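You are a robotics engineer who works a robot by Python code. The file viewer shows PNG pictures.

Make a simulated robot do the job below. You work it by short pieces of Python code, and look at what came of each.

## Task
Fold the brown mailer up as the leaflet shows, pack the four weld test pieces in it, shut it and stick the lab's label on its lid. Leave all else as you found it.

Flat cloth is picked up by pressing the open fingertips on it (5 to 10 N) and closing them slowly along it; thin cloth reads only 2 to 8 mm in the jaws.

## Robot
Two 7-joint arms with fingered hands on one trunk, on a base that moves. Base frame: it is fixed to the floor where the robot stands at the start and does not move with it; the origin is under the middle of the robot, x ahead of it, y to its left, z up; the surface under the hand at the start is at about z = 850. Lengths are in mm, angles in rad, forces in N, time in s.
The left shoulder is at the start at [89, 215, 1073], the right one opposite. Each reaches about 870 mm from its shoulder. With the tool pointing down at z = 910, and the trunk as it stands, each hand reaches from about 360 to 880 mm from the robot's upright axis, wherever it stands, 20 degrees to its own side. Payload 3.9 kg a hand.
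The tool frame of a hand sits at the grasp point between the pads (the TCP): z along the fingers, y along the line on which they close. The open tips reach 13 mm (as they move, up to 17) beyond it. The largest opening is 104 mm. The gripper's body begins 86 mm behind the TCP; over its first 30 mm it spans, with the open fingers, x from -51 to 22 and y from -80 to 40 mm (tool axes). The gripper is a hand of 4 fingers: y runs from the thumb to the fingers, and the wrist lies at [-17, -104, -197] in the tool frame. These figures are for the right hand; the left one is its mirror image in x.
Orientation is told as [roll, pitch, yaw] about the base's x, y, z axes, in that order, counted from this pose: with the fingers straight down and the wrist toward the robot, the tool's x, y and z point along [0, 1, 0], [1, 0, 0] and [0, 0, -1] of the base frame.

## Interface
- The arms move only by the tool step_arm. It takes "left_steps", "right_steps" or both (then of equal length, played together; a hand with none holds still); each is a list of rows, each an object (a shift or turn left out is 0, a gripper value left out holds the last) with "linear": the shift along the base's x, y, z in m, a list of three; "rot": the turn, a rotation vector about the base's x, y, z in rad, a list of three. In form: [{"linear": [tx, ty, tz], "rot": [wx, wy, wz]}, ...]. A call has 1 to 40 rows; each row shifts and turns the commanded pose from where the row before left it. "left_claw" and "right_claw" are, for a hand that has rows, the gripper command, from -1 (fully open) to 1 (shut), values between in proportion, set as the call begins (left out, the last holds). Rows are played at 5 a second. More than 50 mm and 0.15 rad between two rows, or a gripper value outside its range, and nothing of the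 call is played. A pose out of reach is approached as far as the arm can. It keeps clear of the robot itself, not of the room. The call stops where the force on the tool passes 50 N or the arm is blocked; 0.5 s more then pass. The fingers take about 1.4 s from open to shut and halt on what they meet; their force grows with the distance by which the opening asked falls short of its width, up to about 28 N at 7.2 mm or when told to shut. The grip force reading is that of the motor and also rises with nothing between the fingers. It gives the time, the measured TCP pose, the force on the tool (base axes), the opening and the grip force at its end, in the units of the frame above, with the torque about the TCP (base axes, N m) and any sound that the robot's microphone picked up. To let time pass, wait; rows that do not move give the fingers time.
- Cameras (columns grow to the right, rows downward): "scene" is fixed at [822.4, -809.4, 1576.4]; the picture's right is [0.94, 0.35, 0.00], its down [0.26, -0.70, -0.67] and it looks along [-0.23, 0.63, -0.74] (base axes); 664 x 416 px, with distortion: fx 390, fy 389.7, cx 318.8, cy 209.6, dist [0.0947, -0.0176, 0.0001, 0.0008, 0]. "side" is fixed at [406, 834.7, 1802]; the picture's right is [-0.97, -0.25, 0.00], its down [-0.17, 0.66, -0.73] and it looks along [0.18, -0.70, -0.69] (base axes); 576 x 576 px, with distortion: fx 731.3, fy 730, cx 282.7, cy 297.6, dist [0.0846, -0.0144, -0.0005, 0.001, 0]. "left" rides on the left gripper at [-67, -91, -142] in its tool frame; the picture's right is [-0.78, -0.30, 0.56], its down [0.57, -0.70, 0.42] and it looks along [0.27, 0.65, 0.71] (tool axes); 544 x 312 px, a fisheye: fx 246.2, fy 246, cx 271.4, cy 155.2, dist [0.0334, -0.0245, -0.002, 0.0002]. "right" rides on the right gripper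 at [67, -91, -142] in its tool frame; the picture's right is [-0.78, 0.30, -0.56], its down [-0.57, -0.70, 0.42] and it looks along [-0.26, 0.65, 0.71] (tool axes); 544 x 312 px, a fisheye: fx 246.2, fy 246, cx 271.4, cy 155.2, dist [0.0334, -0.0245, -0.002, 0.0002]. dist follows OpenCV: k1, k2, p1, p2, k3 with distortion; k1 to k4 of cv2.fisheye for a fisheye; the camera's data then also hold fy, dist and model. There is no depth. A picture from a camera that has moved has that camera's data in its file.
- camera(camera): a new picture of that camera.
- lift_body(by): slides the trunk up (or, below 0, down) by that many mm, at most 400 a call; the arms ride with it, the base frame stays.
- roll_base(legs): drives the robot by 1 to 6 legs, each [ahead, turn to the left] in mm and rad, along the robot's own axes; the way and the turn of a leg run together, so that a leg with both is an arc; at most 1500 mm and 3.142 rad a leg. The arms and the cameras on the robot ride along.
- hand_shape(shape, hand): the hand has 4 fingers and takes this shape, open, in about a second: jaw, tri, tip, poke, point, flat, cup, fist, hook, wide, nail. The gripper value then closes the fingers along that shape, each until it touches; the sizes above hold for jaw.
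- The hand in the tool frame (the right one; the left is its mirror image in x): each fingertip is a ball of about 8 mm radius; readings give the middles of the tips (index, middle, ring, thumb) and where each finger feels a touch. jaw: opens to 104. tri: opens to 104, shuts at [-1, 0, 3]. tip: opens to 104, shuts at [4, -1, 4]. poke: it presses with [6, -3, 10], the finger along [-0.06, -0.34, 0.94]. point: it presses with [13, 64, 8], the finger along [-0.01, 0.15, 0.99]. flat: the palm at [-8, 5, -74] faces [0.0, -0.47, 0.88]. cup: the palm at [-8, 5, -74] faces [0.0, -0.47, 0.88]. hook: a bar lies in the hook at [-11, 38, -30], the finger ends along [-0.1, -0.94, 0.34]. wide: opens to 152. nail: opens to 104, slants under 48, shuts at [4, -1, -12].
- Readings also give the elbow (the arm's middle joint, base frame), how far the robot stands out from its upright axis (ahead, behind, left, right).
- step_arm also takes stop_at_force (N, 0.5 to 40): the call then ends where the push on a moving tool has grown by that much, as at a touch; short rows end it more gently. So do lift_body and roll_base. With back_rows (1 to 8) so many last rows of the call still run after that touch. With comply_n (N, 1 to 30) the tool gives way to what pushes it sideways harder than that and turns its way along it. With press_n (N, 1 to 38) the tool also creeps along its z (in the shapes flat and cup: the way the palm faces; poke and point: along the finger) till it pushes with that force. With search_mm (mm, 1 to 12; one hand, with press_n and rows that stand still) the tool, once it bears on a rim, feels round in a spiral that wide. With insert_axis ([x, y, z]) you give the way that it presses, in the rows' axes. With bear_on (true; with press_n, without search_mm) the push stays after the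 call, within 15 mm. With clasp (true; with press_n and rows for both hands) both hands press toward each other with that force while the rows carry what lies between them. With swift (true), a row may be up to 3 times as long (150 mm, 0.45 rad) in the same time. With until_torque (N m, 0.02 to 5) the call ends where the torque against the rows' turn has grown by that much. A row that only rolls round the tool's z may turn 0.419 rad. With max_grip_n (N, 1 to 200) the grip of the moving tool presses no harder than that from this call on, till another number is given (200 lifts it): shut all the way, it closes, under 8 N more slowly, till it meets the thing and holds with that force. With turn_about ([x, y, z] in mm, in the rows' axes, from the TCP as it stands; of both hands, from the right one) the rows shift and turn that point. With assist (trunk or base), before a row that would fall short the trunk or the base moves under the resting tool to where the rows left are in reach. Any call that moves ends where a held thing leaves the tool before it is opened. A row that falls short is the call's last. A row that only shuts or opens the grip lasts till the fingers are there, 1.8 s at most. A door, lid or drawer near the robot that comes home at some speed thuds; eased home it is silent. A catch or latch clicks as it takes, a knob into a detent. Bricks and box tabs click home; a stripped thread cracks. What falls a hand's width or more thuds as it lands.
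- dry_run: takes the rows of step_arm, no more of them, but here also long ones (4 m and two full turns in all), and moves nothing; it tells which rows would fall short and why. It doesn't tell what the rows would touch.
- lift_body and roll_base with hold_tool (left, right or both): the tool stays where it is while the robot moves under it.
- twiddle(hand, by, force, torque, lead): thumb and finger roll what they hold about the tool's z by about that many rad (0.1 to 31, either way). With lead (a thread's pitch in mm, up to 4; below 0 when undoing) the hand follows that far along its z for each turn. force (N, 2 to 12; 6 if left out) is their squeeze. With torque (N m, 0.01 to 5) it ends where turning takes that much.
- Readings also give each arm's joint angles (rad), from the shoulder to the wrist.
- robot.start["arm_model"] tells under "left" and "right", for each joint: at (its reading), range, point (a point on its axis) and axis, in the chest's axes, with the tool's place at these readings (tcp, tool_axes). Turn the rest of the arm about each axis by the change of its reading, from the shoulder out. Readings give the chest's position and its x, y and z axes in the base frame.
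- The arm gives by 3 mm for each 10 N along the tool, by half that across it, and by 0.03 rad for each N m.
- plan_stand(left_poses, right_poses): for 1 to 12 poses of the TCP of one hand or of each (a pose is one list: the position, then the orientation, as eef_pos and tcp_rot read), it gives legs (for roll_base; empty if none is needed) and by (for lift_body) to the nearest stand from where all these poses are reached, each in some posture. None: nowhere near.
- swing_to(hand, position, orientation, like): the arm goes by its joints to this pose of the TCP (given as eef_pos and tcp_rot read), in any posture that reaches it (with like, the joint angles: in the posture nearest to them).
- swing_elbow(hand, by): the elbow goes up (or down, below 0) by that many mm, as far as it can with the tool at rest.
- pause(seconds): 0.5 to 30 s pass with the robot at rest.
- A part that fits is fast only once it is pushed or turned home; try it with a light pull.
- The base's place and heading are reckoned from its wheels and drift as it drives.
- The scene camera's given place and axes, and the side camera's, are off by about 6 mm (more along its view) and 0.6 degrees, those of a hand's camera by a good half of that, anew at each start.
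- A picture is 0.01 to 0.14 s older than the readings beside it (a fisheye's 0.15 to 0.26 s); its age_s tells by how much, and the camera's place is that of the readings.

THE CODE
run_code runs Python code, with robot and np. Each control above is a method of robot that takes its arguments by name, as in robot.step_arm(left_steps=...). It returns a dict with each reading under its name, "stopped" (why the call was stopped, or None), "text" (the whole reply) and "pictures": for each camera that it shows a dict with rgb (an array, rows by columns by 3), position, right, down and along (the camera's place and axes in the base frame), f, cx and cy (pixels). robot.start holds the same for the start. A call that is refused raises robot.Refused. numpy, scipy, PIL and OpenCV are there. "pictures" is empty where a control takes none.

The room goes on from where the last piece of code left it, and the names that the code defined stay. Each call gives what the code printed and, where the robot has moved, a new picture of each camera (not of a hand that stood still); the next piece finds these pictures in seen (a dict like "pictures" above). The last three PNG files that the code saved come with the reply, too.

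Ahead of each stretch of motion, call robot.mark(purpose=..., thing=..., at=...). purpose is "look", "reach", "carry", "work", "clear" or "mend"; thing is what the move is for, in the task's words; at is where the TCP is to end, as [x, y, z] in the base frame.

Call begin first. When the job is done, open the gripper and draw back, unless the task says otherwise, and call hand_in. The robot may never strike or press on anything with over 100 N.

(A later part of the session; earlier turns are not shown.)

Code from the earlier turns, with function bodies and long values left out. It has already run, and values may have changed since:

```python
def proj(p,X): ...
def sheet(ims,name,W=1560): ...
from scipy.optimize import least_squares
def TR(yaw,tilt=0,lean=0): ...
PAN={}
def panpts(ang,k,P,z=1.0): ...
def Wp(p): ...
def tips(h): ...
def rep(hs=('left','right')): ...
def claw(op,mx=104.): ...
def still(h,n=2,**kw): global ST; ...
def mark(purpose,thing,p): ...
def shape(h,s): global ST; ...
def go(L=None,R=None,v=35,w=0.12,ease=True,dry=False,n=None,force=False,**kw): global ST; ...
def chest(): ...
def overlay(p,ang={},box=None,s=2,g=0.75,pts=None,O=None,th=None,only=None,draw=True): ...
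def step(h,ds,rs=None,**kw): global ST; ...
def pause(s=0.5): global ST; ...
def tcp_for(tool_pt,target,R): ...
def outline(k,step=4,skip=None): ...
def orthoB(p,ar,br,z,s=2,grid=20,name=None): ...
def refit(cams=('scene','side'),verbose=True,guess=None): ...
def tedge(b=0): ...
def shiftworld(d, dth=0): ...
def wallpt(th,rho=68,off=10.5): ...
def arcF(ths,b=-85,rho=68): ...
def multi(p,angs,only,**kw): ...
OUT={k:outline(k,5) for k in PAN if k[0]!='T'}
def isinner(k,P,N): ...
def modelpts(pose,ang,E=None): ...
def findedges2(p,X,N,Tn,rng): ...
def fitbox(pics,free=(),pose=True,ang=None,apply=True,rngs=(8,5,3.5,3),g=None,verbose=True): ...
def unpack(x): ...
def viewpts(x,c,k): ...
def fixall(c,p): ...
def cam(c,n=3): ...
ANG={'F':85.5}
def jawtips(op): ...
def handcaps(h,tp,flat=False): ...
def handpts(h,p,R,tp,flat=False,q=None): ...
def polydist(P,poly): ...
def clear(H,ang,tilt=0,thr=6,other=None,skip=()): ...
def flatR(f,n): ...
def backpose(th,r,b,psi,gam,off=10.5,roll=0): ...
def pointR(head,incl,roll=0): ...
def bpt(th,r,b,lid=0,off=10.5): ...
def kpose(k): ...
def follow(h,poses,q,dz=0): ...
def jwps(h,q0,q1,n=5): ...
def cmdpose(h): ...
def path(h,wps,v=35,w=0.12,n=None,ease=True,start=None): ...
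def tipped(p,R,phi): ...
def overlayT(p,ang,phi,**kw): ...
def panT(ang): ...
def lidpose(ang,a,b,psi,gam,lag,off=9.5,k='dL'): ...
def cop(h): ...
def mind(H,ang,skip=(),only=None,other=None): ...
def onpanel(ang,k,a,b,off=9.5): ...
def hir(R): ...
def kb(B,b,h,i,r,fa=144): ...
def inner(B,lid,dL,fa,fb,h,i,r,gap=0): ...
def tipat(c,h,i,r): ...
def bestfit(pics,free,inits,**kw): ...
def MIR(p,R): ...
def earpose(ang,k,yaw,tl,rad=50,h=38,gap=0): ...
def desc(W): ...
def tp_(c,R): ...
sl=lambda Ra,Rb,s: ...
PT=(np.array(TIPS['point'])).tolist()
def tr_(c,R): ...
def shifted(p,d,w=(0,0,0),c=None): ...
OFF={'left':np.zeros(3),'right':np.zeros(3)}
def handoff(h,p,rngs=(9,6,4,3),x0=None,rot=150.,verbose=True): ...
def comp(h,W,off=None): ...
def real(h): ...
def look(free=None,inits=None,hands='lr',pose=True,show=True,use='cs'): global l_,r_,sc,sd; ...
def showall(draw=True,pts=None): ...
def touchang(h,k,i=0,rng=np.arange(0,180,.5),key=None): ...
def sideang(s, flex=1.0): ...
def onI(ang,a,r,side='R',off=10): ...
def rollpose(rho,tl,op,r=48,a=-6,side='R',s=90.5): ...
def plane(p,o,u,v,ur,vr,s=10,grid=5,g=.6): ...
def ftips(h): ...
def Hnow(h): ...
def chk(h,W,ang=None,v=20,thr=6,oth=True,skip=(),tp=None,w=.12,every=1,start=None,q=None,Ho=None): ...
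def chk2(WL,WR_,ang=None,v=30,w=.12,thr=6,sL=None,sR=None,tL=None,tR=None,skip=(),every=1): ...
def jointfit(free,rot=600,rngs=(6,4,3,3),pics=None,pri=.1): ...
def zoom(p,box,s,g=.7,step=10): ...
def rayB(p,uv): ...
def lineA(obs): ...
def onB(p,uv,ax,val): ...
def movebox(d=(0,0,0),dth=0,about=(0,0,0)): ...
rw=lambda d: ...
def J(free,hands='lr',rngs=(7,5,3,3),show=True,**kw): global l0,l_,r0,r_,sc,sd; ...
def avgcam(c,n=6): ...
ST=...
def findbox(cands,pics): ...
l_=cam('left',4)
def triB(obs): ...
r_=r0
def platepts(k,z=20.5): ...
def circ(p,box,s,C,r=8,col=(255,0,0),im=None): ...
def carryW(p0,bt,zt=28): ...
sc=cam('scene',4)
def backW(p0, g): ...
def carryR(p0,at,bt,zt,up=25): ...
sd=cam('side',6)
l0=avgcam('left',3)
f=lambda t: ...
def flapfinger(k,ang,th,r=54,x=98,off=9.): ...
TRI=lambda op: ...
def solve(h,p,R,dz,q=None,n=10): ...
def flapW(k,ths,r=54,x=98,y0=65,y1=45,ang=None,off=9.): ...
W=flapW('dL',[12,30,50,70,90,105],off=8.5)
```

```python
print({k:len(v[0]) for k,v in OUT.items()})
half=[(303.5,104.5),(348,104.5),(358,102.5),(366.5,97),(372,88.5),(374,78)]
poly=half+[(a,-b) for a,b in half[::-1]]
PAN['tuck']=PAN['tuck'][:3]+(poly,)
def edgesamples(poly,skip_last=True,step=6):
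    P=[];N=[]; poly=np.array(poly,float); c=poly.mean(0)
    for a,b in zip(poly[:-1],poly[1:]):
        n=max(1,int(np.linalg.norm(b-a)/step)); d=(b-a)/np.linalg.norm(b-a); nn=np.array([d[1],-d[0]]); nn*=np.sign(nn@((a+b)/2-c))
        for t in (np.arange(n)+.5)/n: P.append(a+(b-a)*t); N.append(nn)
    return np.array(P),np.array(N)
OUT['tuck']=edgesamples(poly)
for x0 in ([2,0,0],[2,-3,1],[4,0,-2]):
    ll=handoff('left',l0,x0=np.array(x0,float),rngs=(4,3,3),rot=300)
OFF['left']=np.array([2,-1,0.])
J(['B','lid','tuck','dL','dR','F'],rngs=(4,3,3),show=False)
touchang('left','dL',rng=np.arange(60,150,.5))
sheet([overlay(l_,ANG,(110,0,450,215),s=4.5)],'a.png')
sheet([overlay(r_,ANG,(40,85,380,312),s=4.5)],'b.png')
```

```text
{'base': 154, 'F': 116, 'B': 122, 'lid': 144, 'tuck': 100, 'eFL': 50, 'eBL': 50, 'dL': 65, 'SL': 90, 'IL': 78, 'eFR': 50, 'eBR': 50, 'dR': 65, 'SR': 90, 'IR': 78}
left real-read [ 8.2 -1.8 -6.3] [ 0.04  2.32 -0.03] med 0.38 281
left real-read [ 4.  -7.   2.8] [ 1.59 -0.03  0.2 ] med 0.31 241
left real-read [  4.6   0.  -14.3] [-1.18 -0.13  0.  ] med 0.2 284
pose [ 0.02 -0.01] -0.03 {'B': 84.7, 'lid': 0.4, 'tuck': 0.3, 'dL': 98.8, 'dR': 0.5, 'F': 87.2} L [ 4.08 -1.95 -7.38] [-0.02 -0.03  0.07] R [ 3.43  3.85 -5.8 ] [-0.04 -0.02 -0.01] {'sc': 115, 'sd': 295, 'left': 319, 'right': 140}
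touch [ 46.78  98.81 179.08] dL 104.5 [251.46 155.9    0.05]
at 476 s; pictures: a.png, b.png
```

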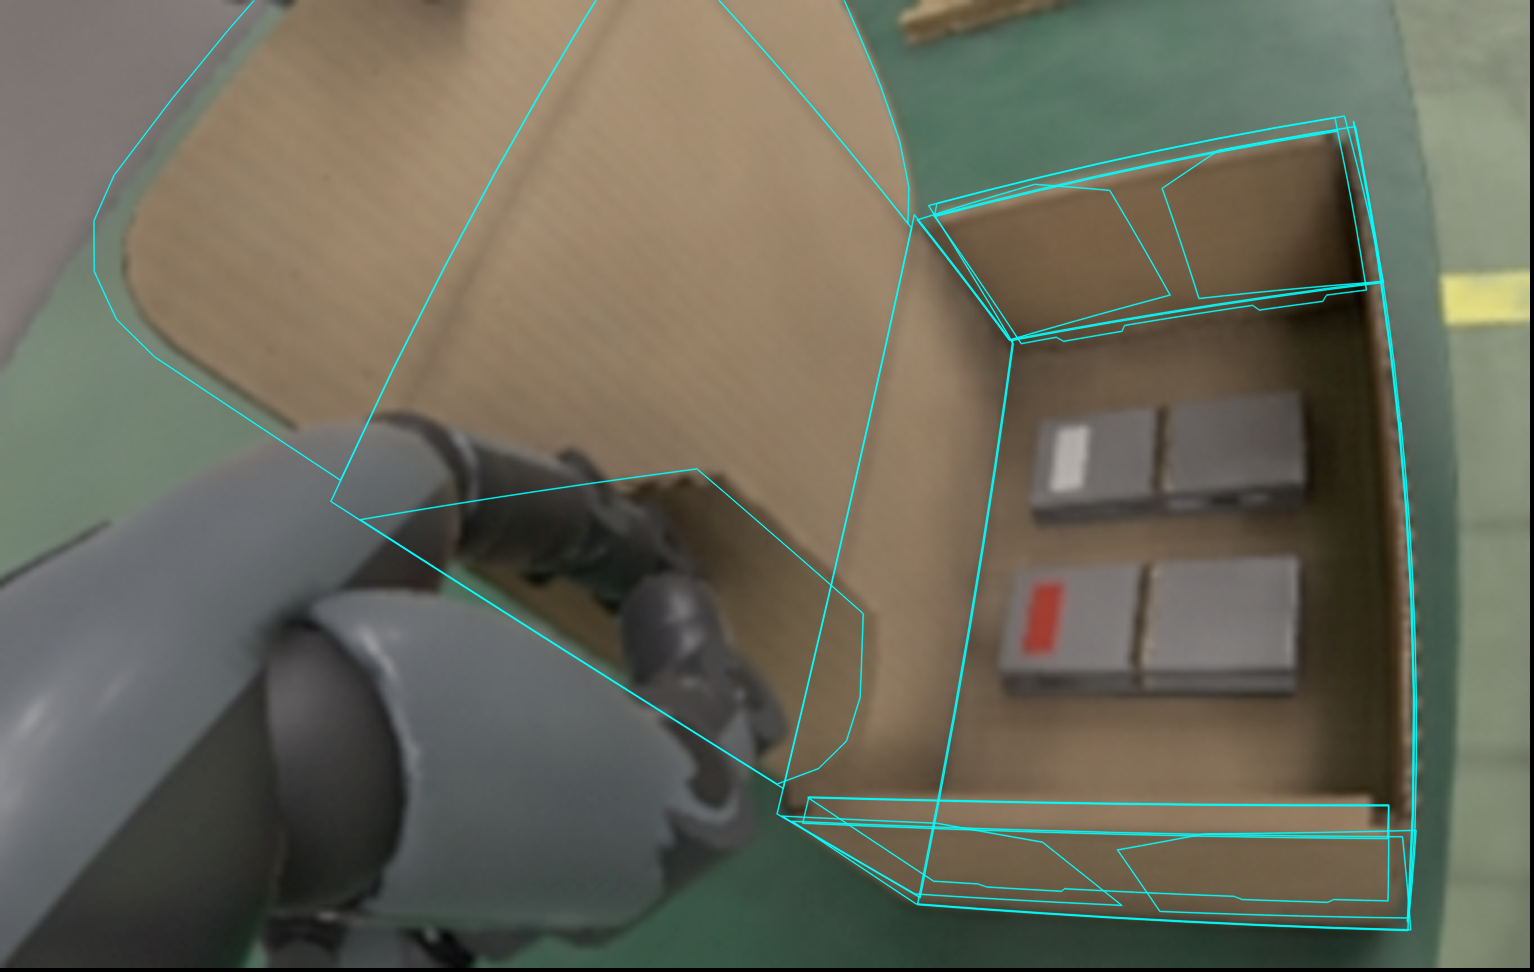

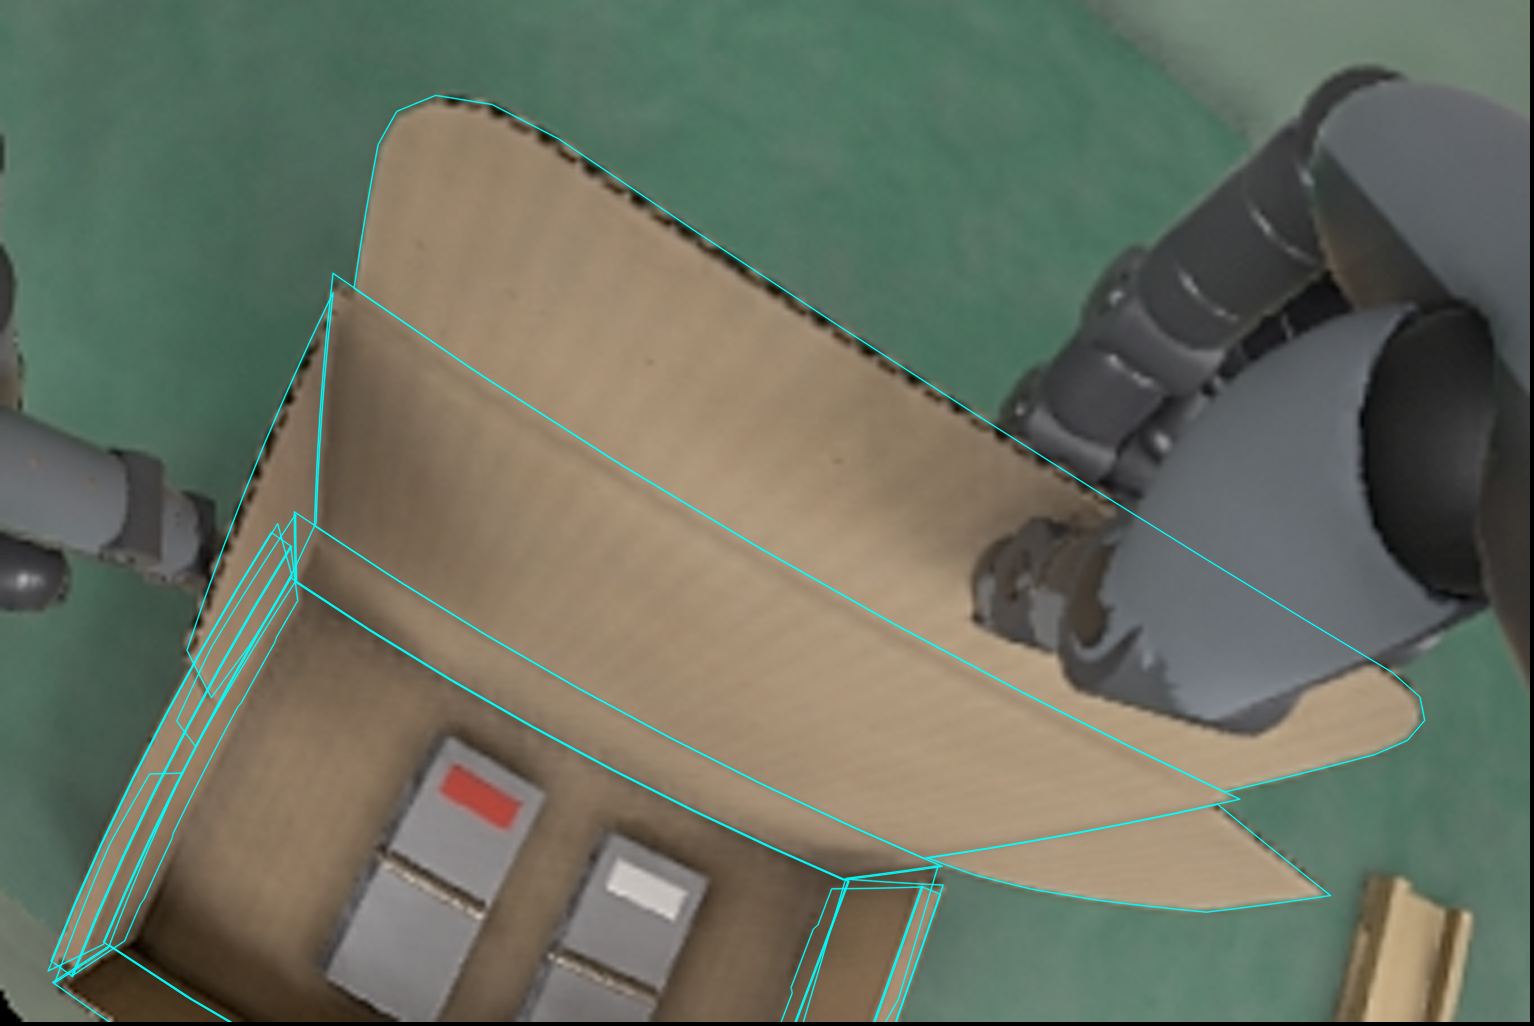

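```python
def turnabout(k,X,d,ang=None):
    ang=ang or ANG; R1,t1=panT(ang)[k]; R2,t2=panT({**ang,k:ang[k]+d})[k]; return R2@(R1.T@(X-t1))+t2
OFF['left']=np.array([3,-2,-3.]); ANG['dL']=101.
c=tips('left')[0]+OFF['left']
W=[tp_(turnabout('dL',c,d),TR(y)) for d,y in ((15,-47),(31,-43))]
HR=Hnow('right')
print(clear(handpts('left',*W[-1],PT),{**ANG,'dL':132},thr=16,other=HR))
go(L=comp('left',W),v=7,w=.08)
rep()
ANG['dL']=131.
J(['B','lid','tuck','dL','dR','F'],show=False)
touchang('left','dL',rng=np.arange(60,150,.5))
sheet([overlay(r_,ANG,(40,85,380,312),s=3),overlay(l_,ANG,(110,0,450,215),s=3),overlay(sd,ANG,(355,80,495,310),s=3)],'b.png')
```

```text
{'index/dL': -3.0}
t 477.5 stopped: None
left p [ 12.47 137.17 183.1 ] rpy [ -0.11  -0.17 -42.96] F [-0.27  2.59  0.2 ] open 95.8 grip 0.1 q [0.38, 0.94, -0.41, 2.21, 0.96, -1.28, 0.24] elb [-302.68  444.37  270.2 ]
   tips [[48.9, 85.0, 183.8], [15.0, 150.7, 239.4], [24.9, 166.6, 244.7], [21.3, 103.0, 209.4]]
right p [ 99.52 -19.37 282.4 ] rpy [-0.11  1.6  -2.45] F [ 0.47 -1.44 -3.2 ] open 0.4 grip 27.6 q [1.11, 0.46, -0.82, 1.68, 0.64, -1.67, 1.06] elb [-199.57 -280.79  337.3 ]
   tips [[106.9, -12.7, 277.7], [105.5, -30.5, 278.2], [97.0, -48.9, 346.5], [93.0, -19.4, 280.0]]
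  > left_touch: [[-16.5, 69.6, -0.8], -, -, -]
  > right_touch: [[7.0, 1.1, 2.5], [-10.8, 2.4, 2.2], -, [0.2, -1.8, 2.6]]
  > left joints allow a turn about the tool's z of: [2.618, -2.269]
pose [ 0.24 -0.09] 0.37 {'B': 84.3, 'lid': 1.0, 'tuck': 0.5, 'dL': 130.8, 'dR': 1.2, 'F': 86.4} L [-0.14  1.48 -9.16] [-0.    0.01 -0.1 ] R [ 3.57  4.02 -5.45] [-0.1  -0.    0.12] {'sc': 111, 'sd': 338, 'left': 281, 'right': 141}
touch [ 52.28  78.89 174.98] dL 129.0 [247.92 159.63  -0.21]
at 478 s; pictures: scene, left, side, b.png
```

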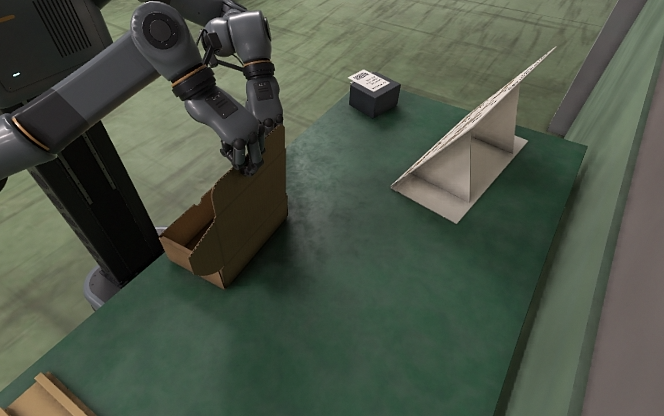

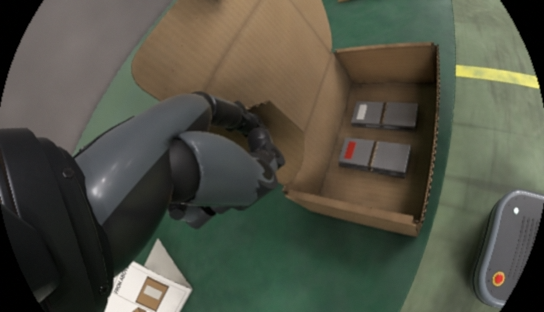

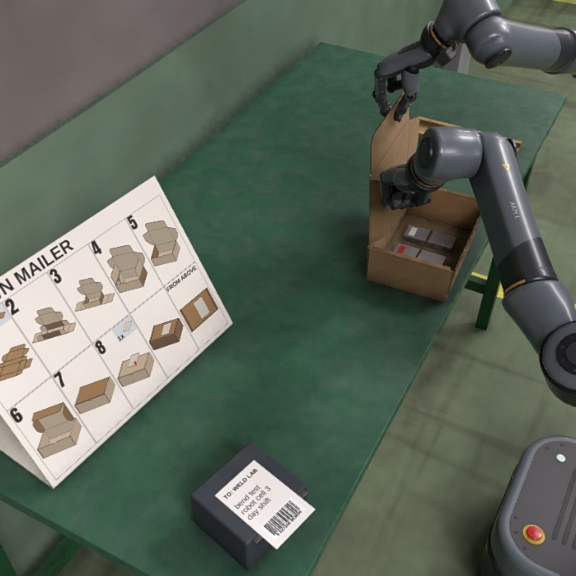

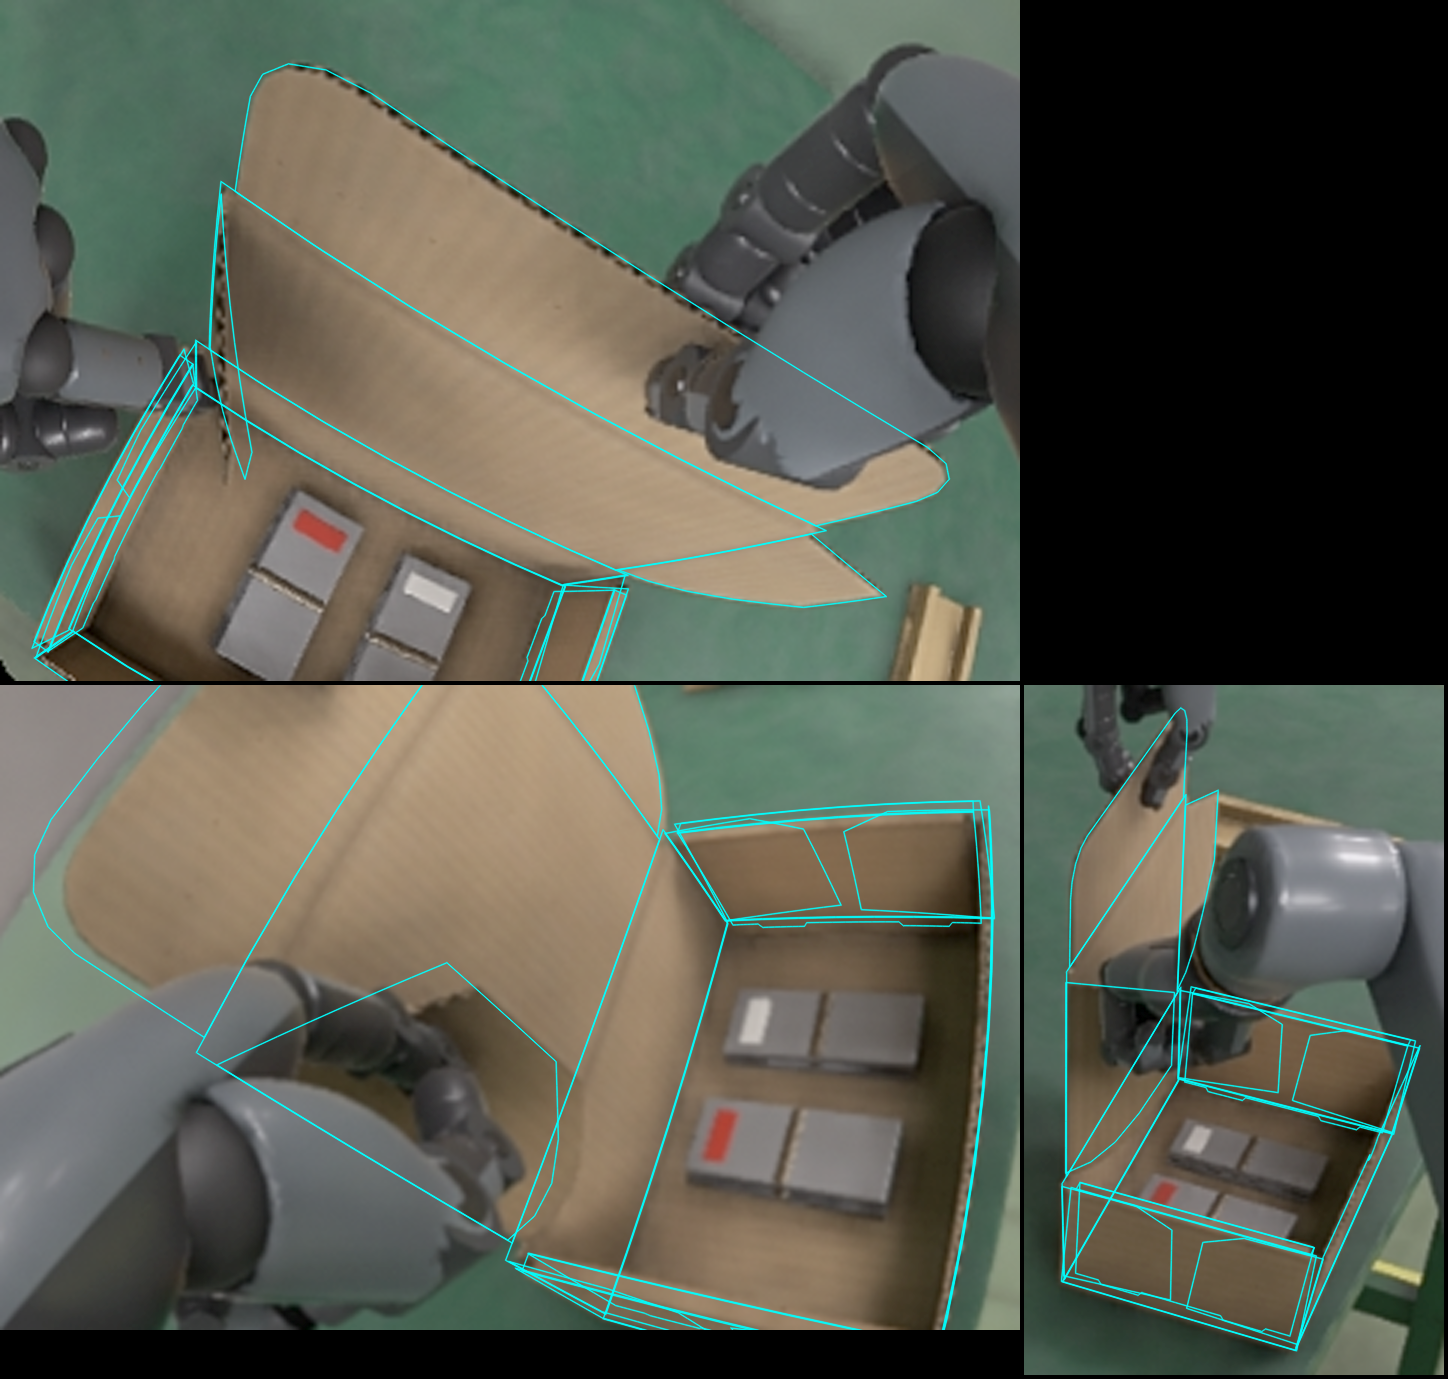

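```python
for t in (115,120,123,126,131):
    X=panpts({**ANG,'dL':t},'dL',[(296,109.5),(272,177.5),(220,177.5)]); print(t,((proj(r_,np.array([Wp(x) for x in X]))-[40,85]+.5)*3).round(0).tolist())
```

```text
115 [[220.0, 194.0], [187.0, 453.0], [192.0, 480.0]]
120 [[220.0, 194.0], [207.0, 455.0], [209.0, 482.0]]
123 [[220.0, 194.0], [220.0, 455.0], [219.0, 482.0]]
126 [[220.0, 194.0], [232.0, 455.0], [229.0, 481.0]]
131 [[220.0, 194.0], [252.0, 452.0], [245.0, 479.0]]
at 478 s; pictures: none, as the robot has not moved
```

```python
ANG['dL']=124.5; OFF['left']=np.array([1,1,-3.])
c=tips('left')[0]+OFF['left']
go(L=comp('left',[tp_(turnabout('dL',c,7.5),TR(-42))]),v=4,w=.08)
r1=cam('right',3); r1=shifted(r1,OFF['right'])
Wb=[tp_(turnabout('dL',c,-15),TR(-44)),tp_(turnabout('dL',c,-38)+[0,3,0],TR(-44)),tp_(np.array([38,150,205.]),TR(-40))]
mark('clear','left dust flap',Wb[-1][0])
go(L=comp('left',Wb),v=14,w=.08)
rep()
ANG['dL']=96.
J(['B','lid','tuck','dL','dR','F'],show=False)
sheet([overlay(r1,{**ANG,'dL':131.5},(40,85,210,312),s=4),overlay(r_,ANG,(40,85,210,312),s=4),overlay(l_,ANG,(110,0,450,215),s=3),overlay(sd,ANG,(355,80,495,310),s=3)],'b.png')
```

```text
t 480.6 stopped: None
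left p [ -3.24 198.57 208.7 ] rpy [  0.11   0.   -40.18] F [-0.18 -0.13  0.2 ] open 0.0 grip 0.1 q [0.22, 1.06, -0.19, 2.29, 1.09, -1.3, 0.21] elb [-337.44  478.53  290.7 ]
   tips [[36.6, 147.9, 209.1], [-1.4, 211.9, 265.0], [7.7, 228.3, 270.5], [7.2, 164.8, 234.9]]
right p [ 99.11 -19.63 282.4 ] rpy [-0.17  1.78 -2.71] F [-0.34 -0.97 -1.6 ] open 0.4 grip 27.7 q [1.12, 0.46, -0.82, 1.68, 0.64, -1.67, 1.06] elb [-201.62 -279.41  337.3 ]
   tips [[106.5, -13.0, 277.7], [105.1, -30.8, 278.2], [96.6, -49.1, 346.6], [92.6, -19.6, 280.0]]
  > right_touch: [[6.9, 1.3, 3.1], [-11.8, 1.9, 3.5], -, [0.2, -1.6, 2.2]]
  > left joints allow a turn about the tool's z of: [2.967, -2.269]
pose [0.38 0.19] -0.0 {'B': 84.7, 'lid': 0.5, 'tuck': 0.6, 'dL': 91.4, 'dR': 0.6, 'F': 85.6} L [ 3.39 -4.06 -9.79] [-0.01  0.04 -0.01] R [ 3.61  3.91 -5.3 ] [-0.07 -0.02  0.05] {'sc': 113, 'sd': 350, 'left': 342, 'right': 148}
at 481 s; pictures: scene, left, side, b.png
```

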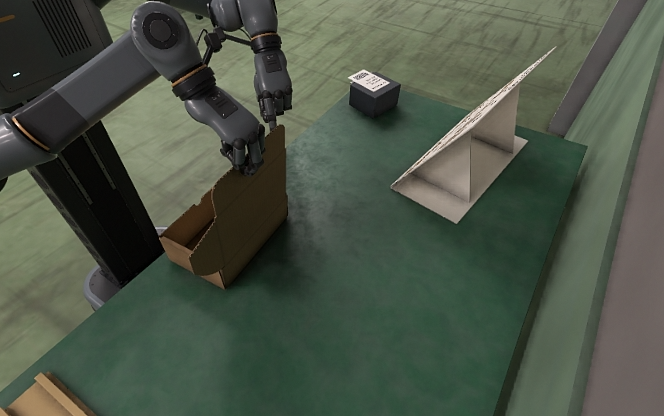

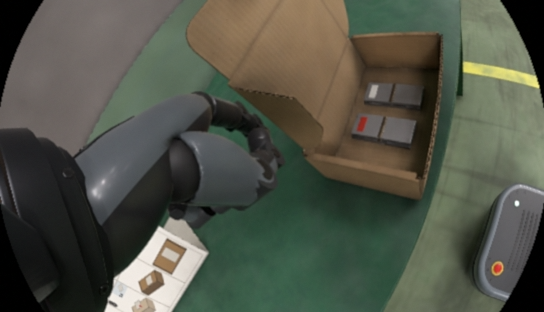

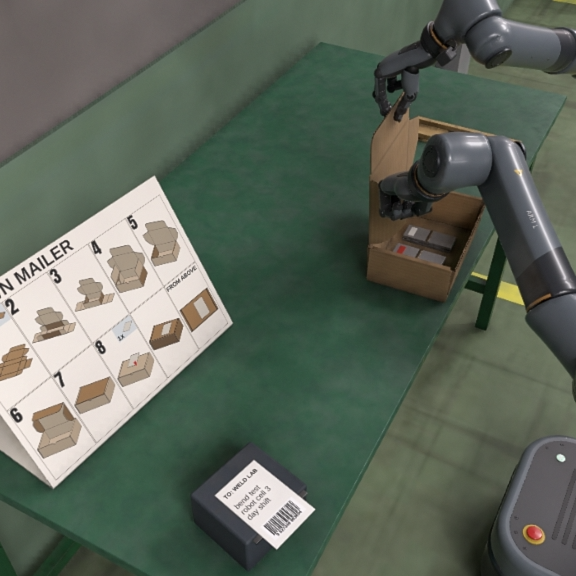

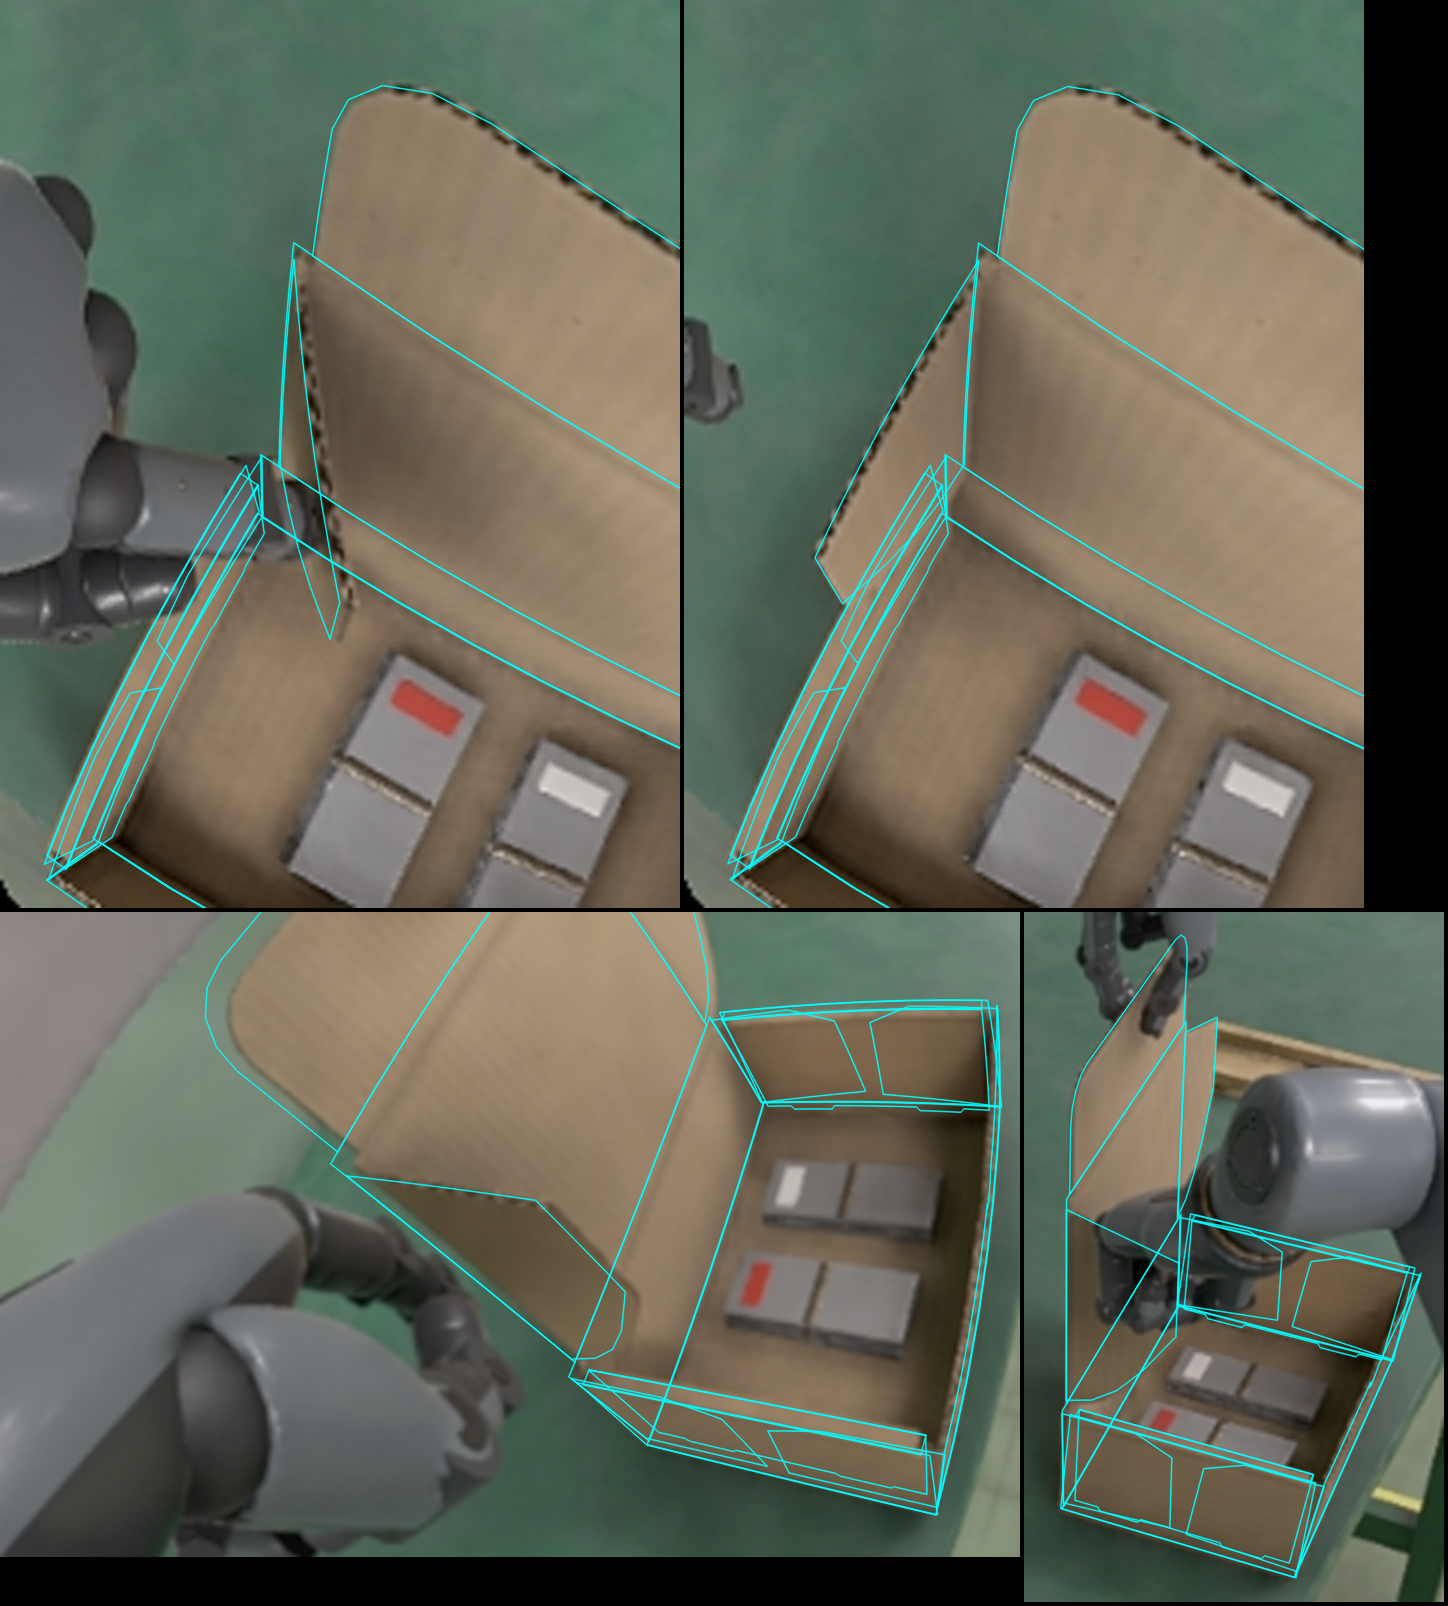

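```python
def pnp(h,p0,X,U,rot=300):
    c=np.array(ST[h+'_eef_pos']); Xw=np.array([Wp(x) for x in X])
    r=least_squares(lambda y:np.r_[(proj(shifted(p0,y[:3],y[3:],c),Xw)-U).ravel(),y[3:]*rot],np.zeros(6),x_scale=[1,1,1,.003,.003,.003])
    print(r.x[:3].round(1),np.degrees(r.x[3:]).round(2),r.fun[:-3].round(1).reshape(-1,2).tolist()); return r.x
sheet([zoom(l0,(180,10,450,210),5.7)],'a.png')
```

```text
at 481 s; pictures: a.png
```

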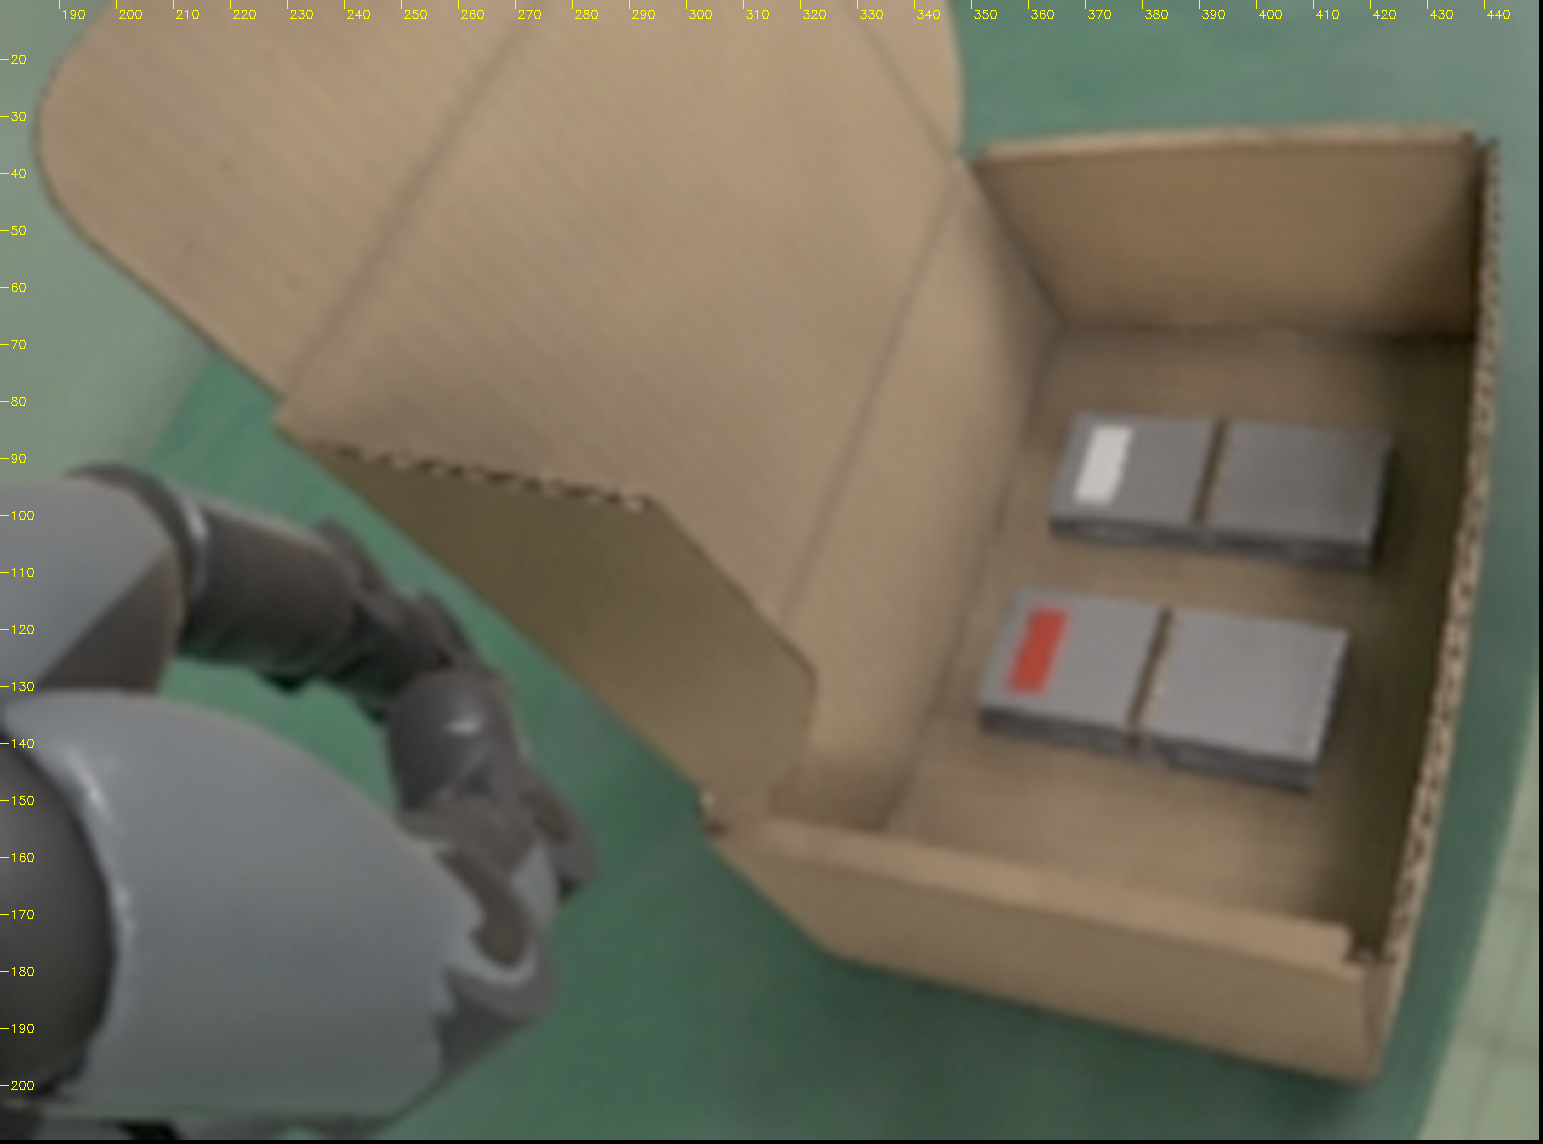

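```python
X=np.r_[panpts(ANG,'lid',[(303.5,109.5)]),panpts(ANG,'dL',[(272,177.5),(220,177.5)]),panpts(ANG,'lid',[(154.5,109.5),(154.5,-109.5)]),[[77.3,120.5,0],[-77.3,120.5,0]],panpts(ANG,'F',[(-154,117),(-154,-117)]),[[75,-111,3],[-75,-111,3]]]
U=np.array([(228,83.5),(294,97.5),(322.7,127.5),(302.5,149),(347.5,39.5),(325.5,177.5),(420.5,200),(424,178),(441,34.5),(366,67),(438.5,69)])
x=pnp('left',l0,X,U); x=pnp('left',l0,X,U,rot=30)
```

```text
[0.6 1.8 0.6] [-0.16  0.18  0.04] [[-0.5, 1.3], [0.0, -0.0], [-1.0, -0.9], [1.6, -0.0], [-0.9, 0.4], [1.3, -0.8], [0.3, -0.5], [-0.6, 0.3], [0.1, -0.5], [-1.6, 0.3], [2.3, 0.3]]
[ 2.1  1.6 -0.1] [-0.28  0.66  0.  ] [[-0.5, 0.6], [0.7, -0.3], [-0.7, -0.9], [1.3, -0.1], [-1.1, 0.2], [0.7, -0.7], [-0.0, -0.2], [-0.5, 0.7], [0.2, -0.1], [-2.0, 0.3], [2.0, 0.7]]
at 481 s; pictures: none, as the robot has not moved
```

```python
OUT0=dict(OUT)
for k in ('eFL','eBL','eFR','eBR','IL','IR'): OUT.pop(k)
OFF['left']=np.array([.6,1.8,.6])
J(['B','lid','tuck','dL','dR','F'],rngs=(4,3,3))
print(tedge(120),tedge(-120))
```

```text
pose [0.09 0.92] -0.12 {'B': 85.3, 'lid': -0.2, 'tuck': 0.7, 'dL': 91.4, 'dR': 0.1, 'F': 85.9} L [ 2.78 -1.23 -3.55] [-0.04  0.05  0.02] R [ 3.17  4.63 -5.09] [-0.05 -0.01  0.02] {'sc': 83, 'sd': 302, 'left': 279, 'right': 131}
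-87.92374999602802 -101.57954043155382
at 481 s; pictures: a.png
```

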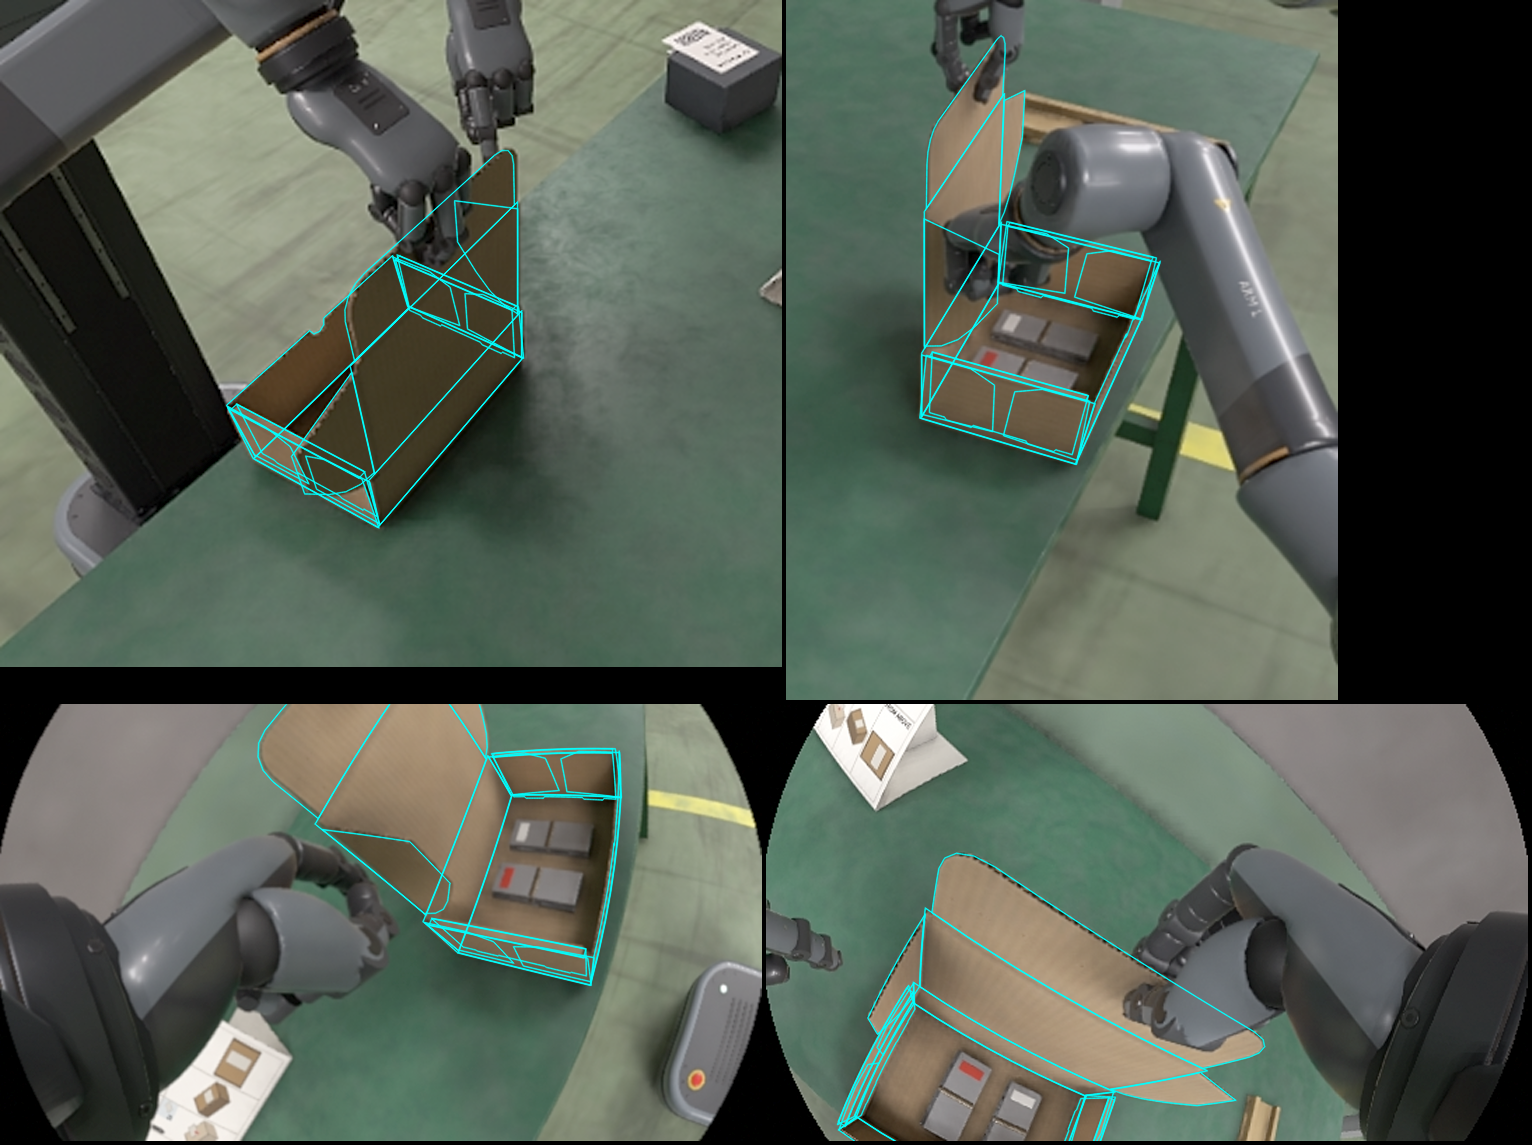

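```python
pr=real('right')[0]; pl_=real('left')[0]
HOLD=panpts(ANG,'tuck',[(349,5)])[0]+[0,0,3.5]
cR=flapfinger('dR',ANG,0,off=24); pR,RR=tr_(cR,TR(65))
WRr=[(pr+[0,0,48],TR(0)),(np.array([92,-110,335.]),TR(25)),(np.array([88,-205,290.]),TR(55)),(pR+[0,-3,62],RR)]
WLl=[(np.array([5,190,270.]),TR(-32)),(np.array([35,140,335.]),TR(-18)),(np.array([80,60,338.]),TR(-6)),(HOLD+[0,0,52],TR(0,-2))]
chk2(WLl,WRr,v=30,thr=14,tL=jawtips(40),tR=TRI(36),every=1)
print(pR, clear(handpts('right',pR+[0,-3,62],RR,PT),ANG,thr=25))
HL=handpts('left',HOLD,TR(0,-2),jawtips(2),q=solve('left',HOLD,TR(0,-2),0)[2])
for t in (0,30,60,90,110,136):
    p,R=flapW('dR',[t])[0]; q,e,pts=solve('right',p,R,0)
    print(t,p.round(0),round(e,1),q.round(2),clear(handpts('right',p,R,PT,q=pts),{**ANG,'dR':t},thr=16,other=HL))
```

```text
0 L [ -1. 196. 205.] 0.0 {} R [102. -16. 277.] 0.0 {'thumb/tuck': 13.6}
1 L [ -1. 196. 212.] 0.0 {} R [102. -16. 287.] 0.0 {}
2 L [ -0. 195. 229.] 0.0 {} R [102. -16. 310.] 0.0 {}
3 L [  2. 193. 253.] 0.0 {} R [102. -16. 326.] 0.0 {}
4 L [  6. 189. 274.] 0.0 {} R [100. -30. 330.] 0.0 {}
5 L [ 12. 180. 296.] 0.0 {} R [ 97. -57. 333.] 0.0 {}
6 L [ 20. 166. 317.] 0.0 {} R [ 94. -88. 335.] 0.0 {}
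7 L [ 30. 149. 332.] 0.0 {} R [  92. -113.  335.] 0.0 {}
8 L [ 40. 132. 336.] 0.0 {} R [  91. -135.  332.] 0.0 {}
9 L [ 51. 113. 337.] 0.0 {} R [  90. -156.  324.] 0.0 {}
10 L [ 64.  92. 338.] 0.0 {} R [  89. -177.  313.] 0.0 {}
11 L [ 76.  70. 338.] 0.0 {} R [  88. -194.  300.] 0.0 {}
12 L [ 85.  48. 337.] 0.0 {} R [  88. -209.  285.] 0.0 {}
13 L [ 93.  26. 333.] 0.0 {} R [  93. -220.  263.] 0.0 {}
14 L [ 97.  11. 330.] 0.0 {} R [  99. -227.  244.] 0.0 {}
15 L [ 99.   5. 328.] 0.0 {} R [ 101. -229.  236.] 0.0 {}
[ 1.16  0.59 -0.77  1.76  0.73 -1.78  1.14] [ 0.87  0.76 -0.38  1.45  1.44 -1.51 -0.65]
[ 100.72 -225.97  173.77] {}
0 [  86. -226.  175.] 0.0 [ 0.78  0.84 -0.51  1.52  1.49 -1.34 -0.67] {'thumb/dR': 7.4, 'index/dR': -5.7, 'index1/dR': 11.2}
30 [  54. -223.  177.] 0.0 [ 0.67  0.91 -0.47  1.72  1.46 -1.3  -0.53] {'thumb/dR': 10.2, 'index/dR': -0.5, 'index1/dR': 13.9}
60 [  27. -205.  179.] 0.0 [ 0.59  0.96 -0.46  1.88  1.4  -1.26 -0.38] {'index/dR': -0.0}
90 [   9. -177.  180.] 0.0 [ 0.56  0.97 -0.5   2.01  1.29 -1.22 -0.17] {'index/dR': -0.0}
110 [   5. -156.  180.] 0.0 [ 0.57  0.96 -0.54  2.07  1.19 -1.2  -0.03] {'index/dR': -0.0}
136 [  11. -131.  180.] 0.0 [ 0.61  0.91 -0.62  2.07  1.08 -1.2   0.12] {'index/dR': 0.0}
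at 481 s; pictures: none, as the robot has not moved
```

```python
mark('clear','mailer lid',pr+[0,0,48])
still('right',1,right_claw=claw(36))
mark('reach','mailer lid and right dust flap',HOLD)
shape('left','jaw')
OFF['left']=np.array([1.,0,-3]); 
go(L=comp('left',WLl),R=comp('right',WRr),v=30,left_claw=claw(36))
shape('right','point')
rep()
J(['B','lid','tuck','dL','dR','F'])
```

```text
t 489.1 stopped: None
left p [ 97.03   6.49 331.7 ] rpy [0.11 2.23 0.33] F [-0.02  0.71  0.1 ] open 35.9 grip 0.1 q [1.18, 0.6, -0.78, 1.75, 0.75, -1.78, 1.15] elb [-146.98  293.85  370.2 ]
   tips [[122.5, -3.2, 326.7], [121.9, 17.8, 325.8], [123.7, 38.7, 329.2], [70.1, 6.2, 329.5]]
right p [  96.34 -234.95  241.9 ] rpy [-0.11 -0.11 64.96] F [0.42 0.48 0.4 ] open 96.2 grip 0.0 q [0.87, 0.79, -0.38, 1.47, 1.46, -1.51, -0.65] elb [-261.58 -386.47  327.5 ]
   tips [[111.6, -172.2, 242.5], [104.0, -244.9, 291.4], [118.9, -256.0, 299.2], [92.2, -197.1, 268.7]]
pose [-0.18  1.78] 0.23 {'B': 85.6, 'lid': -0.2, 'tuck': -0.2, 'dL': 92.1, 'dR': 0.9, 'F': 85.7} L [ 0.15  5.23 -4.79] [ 0.02 -0.03 -0.02] R [ 1.63 11.27 -4.25] [-0.02  0.03 -0.01] {'sc': 43, 'sd': 330, 'left': 131, 'right': 251}
at 489 s; pictures: scene, right, left, side, a.png
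```

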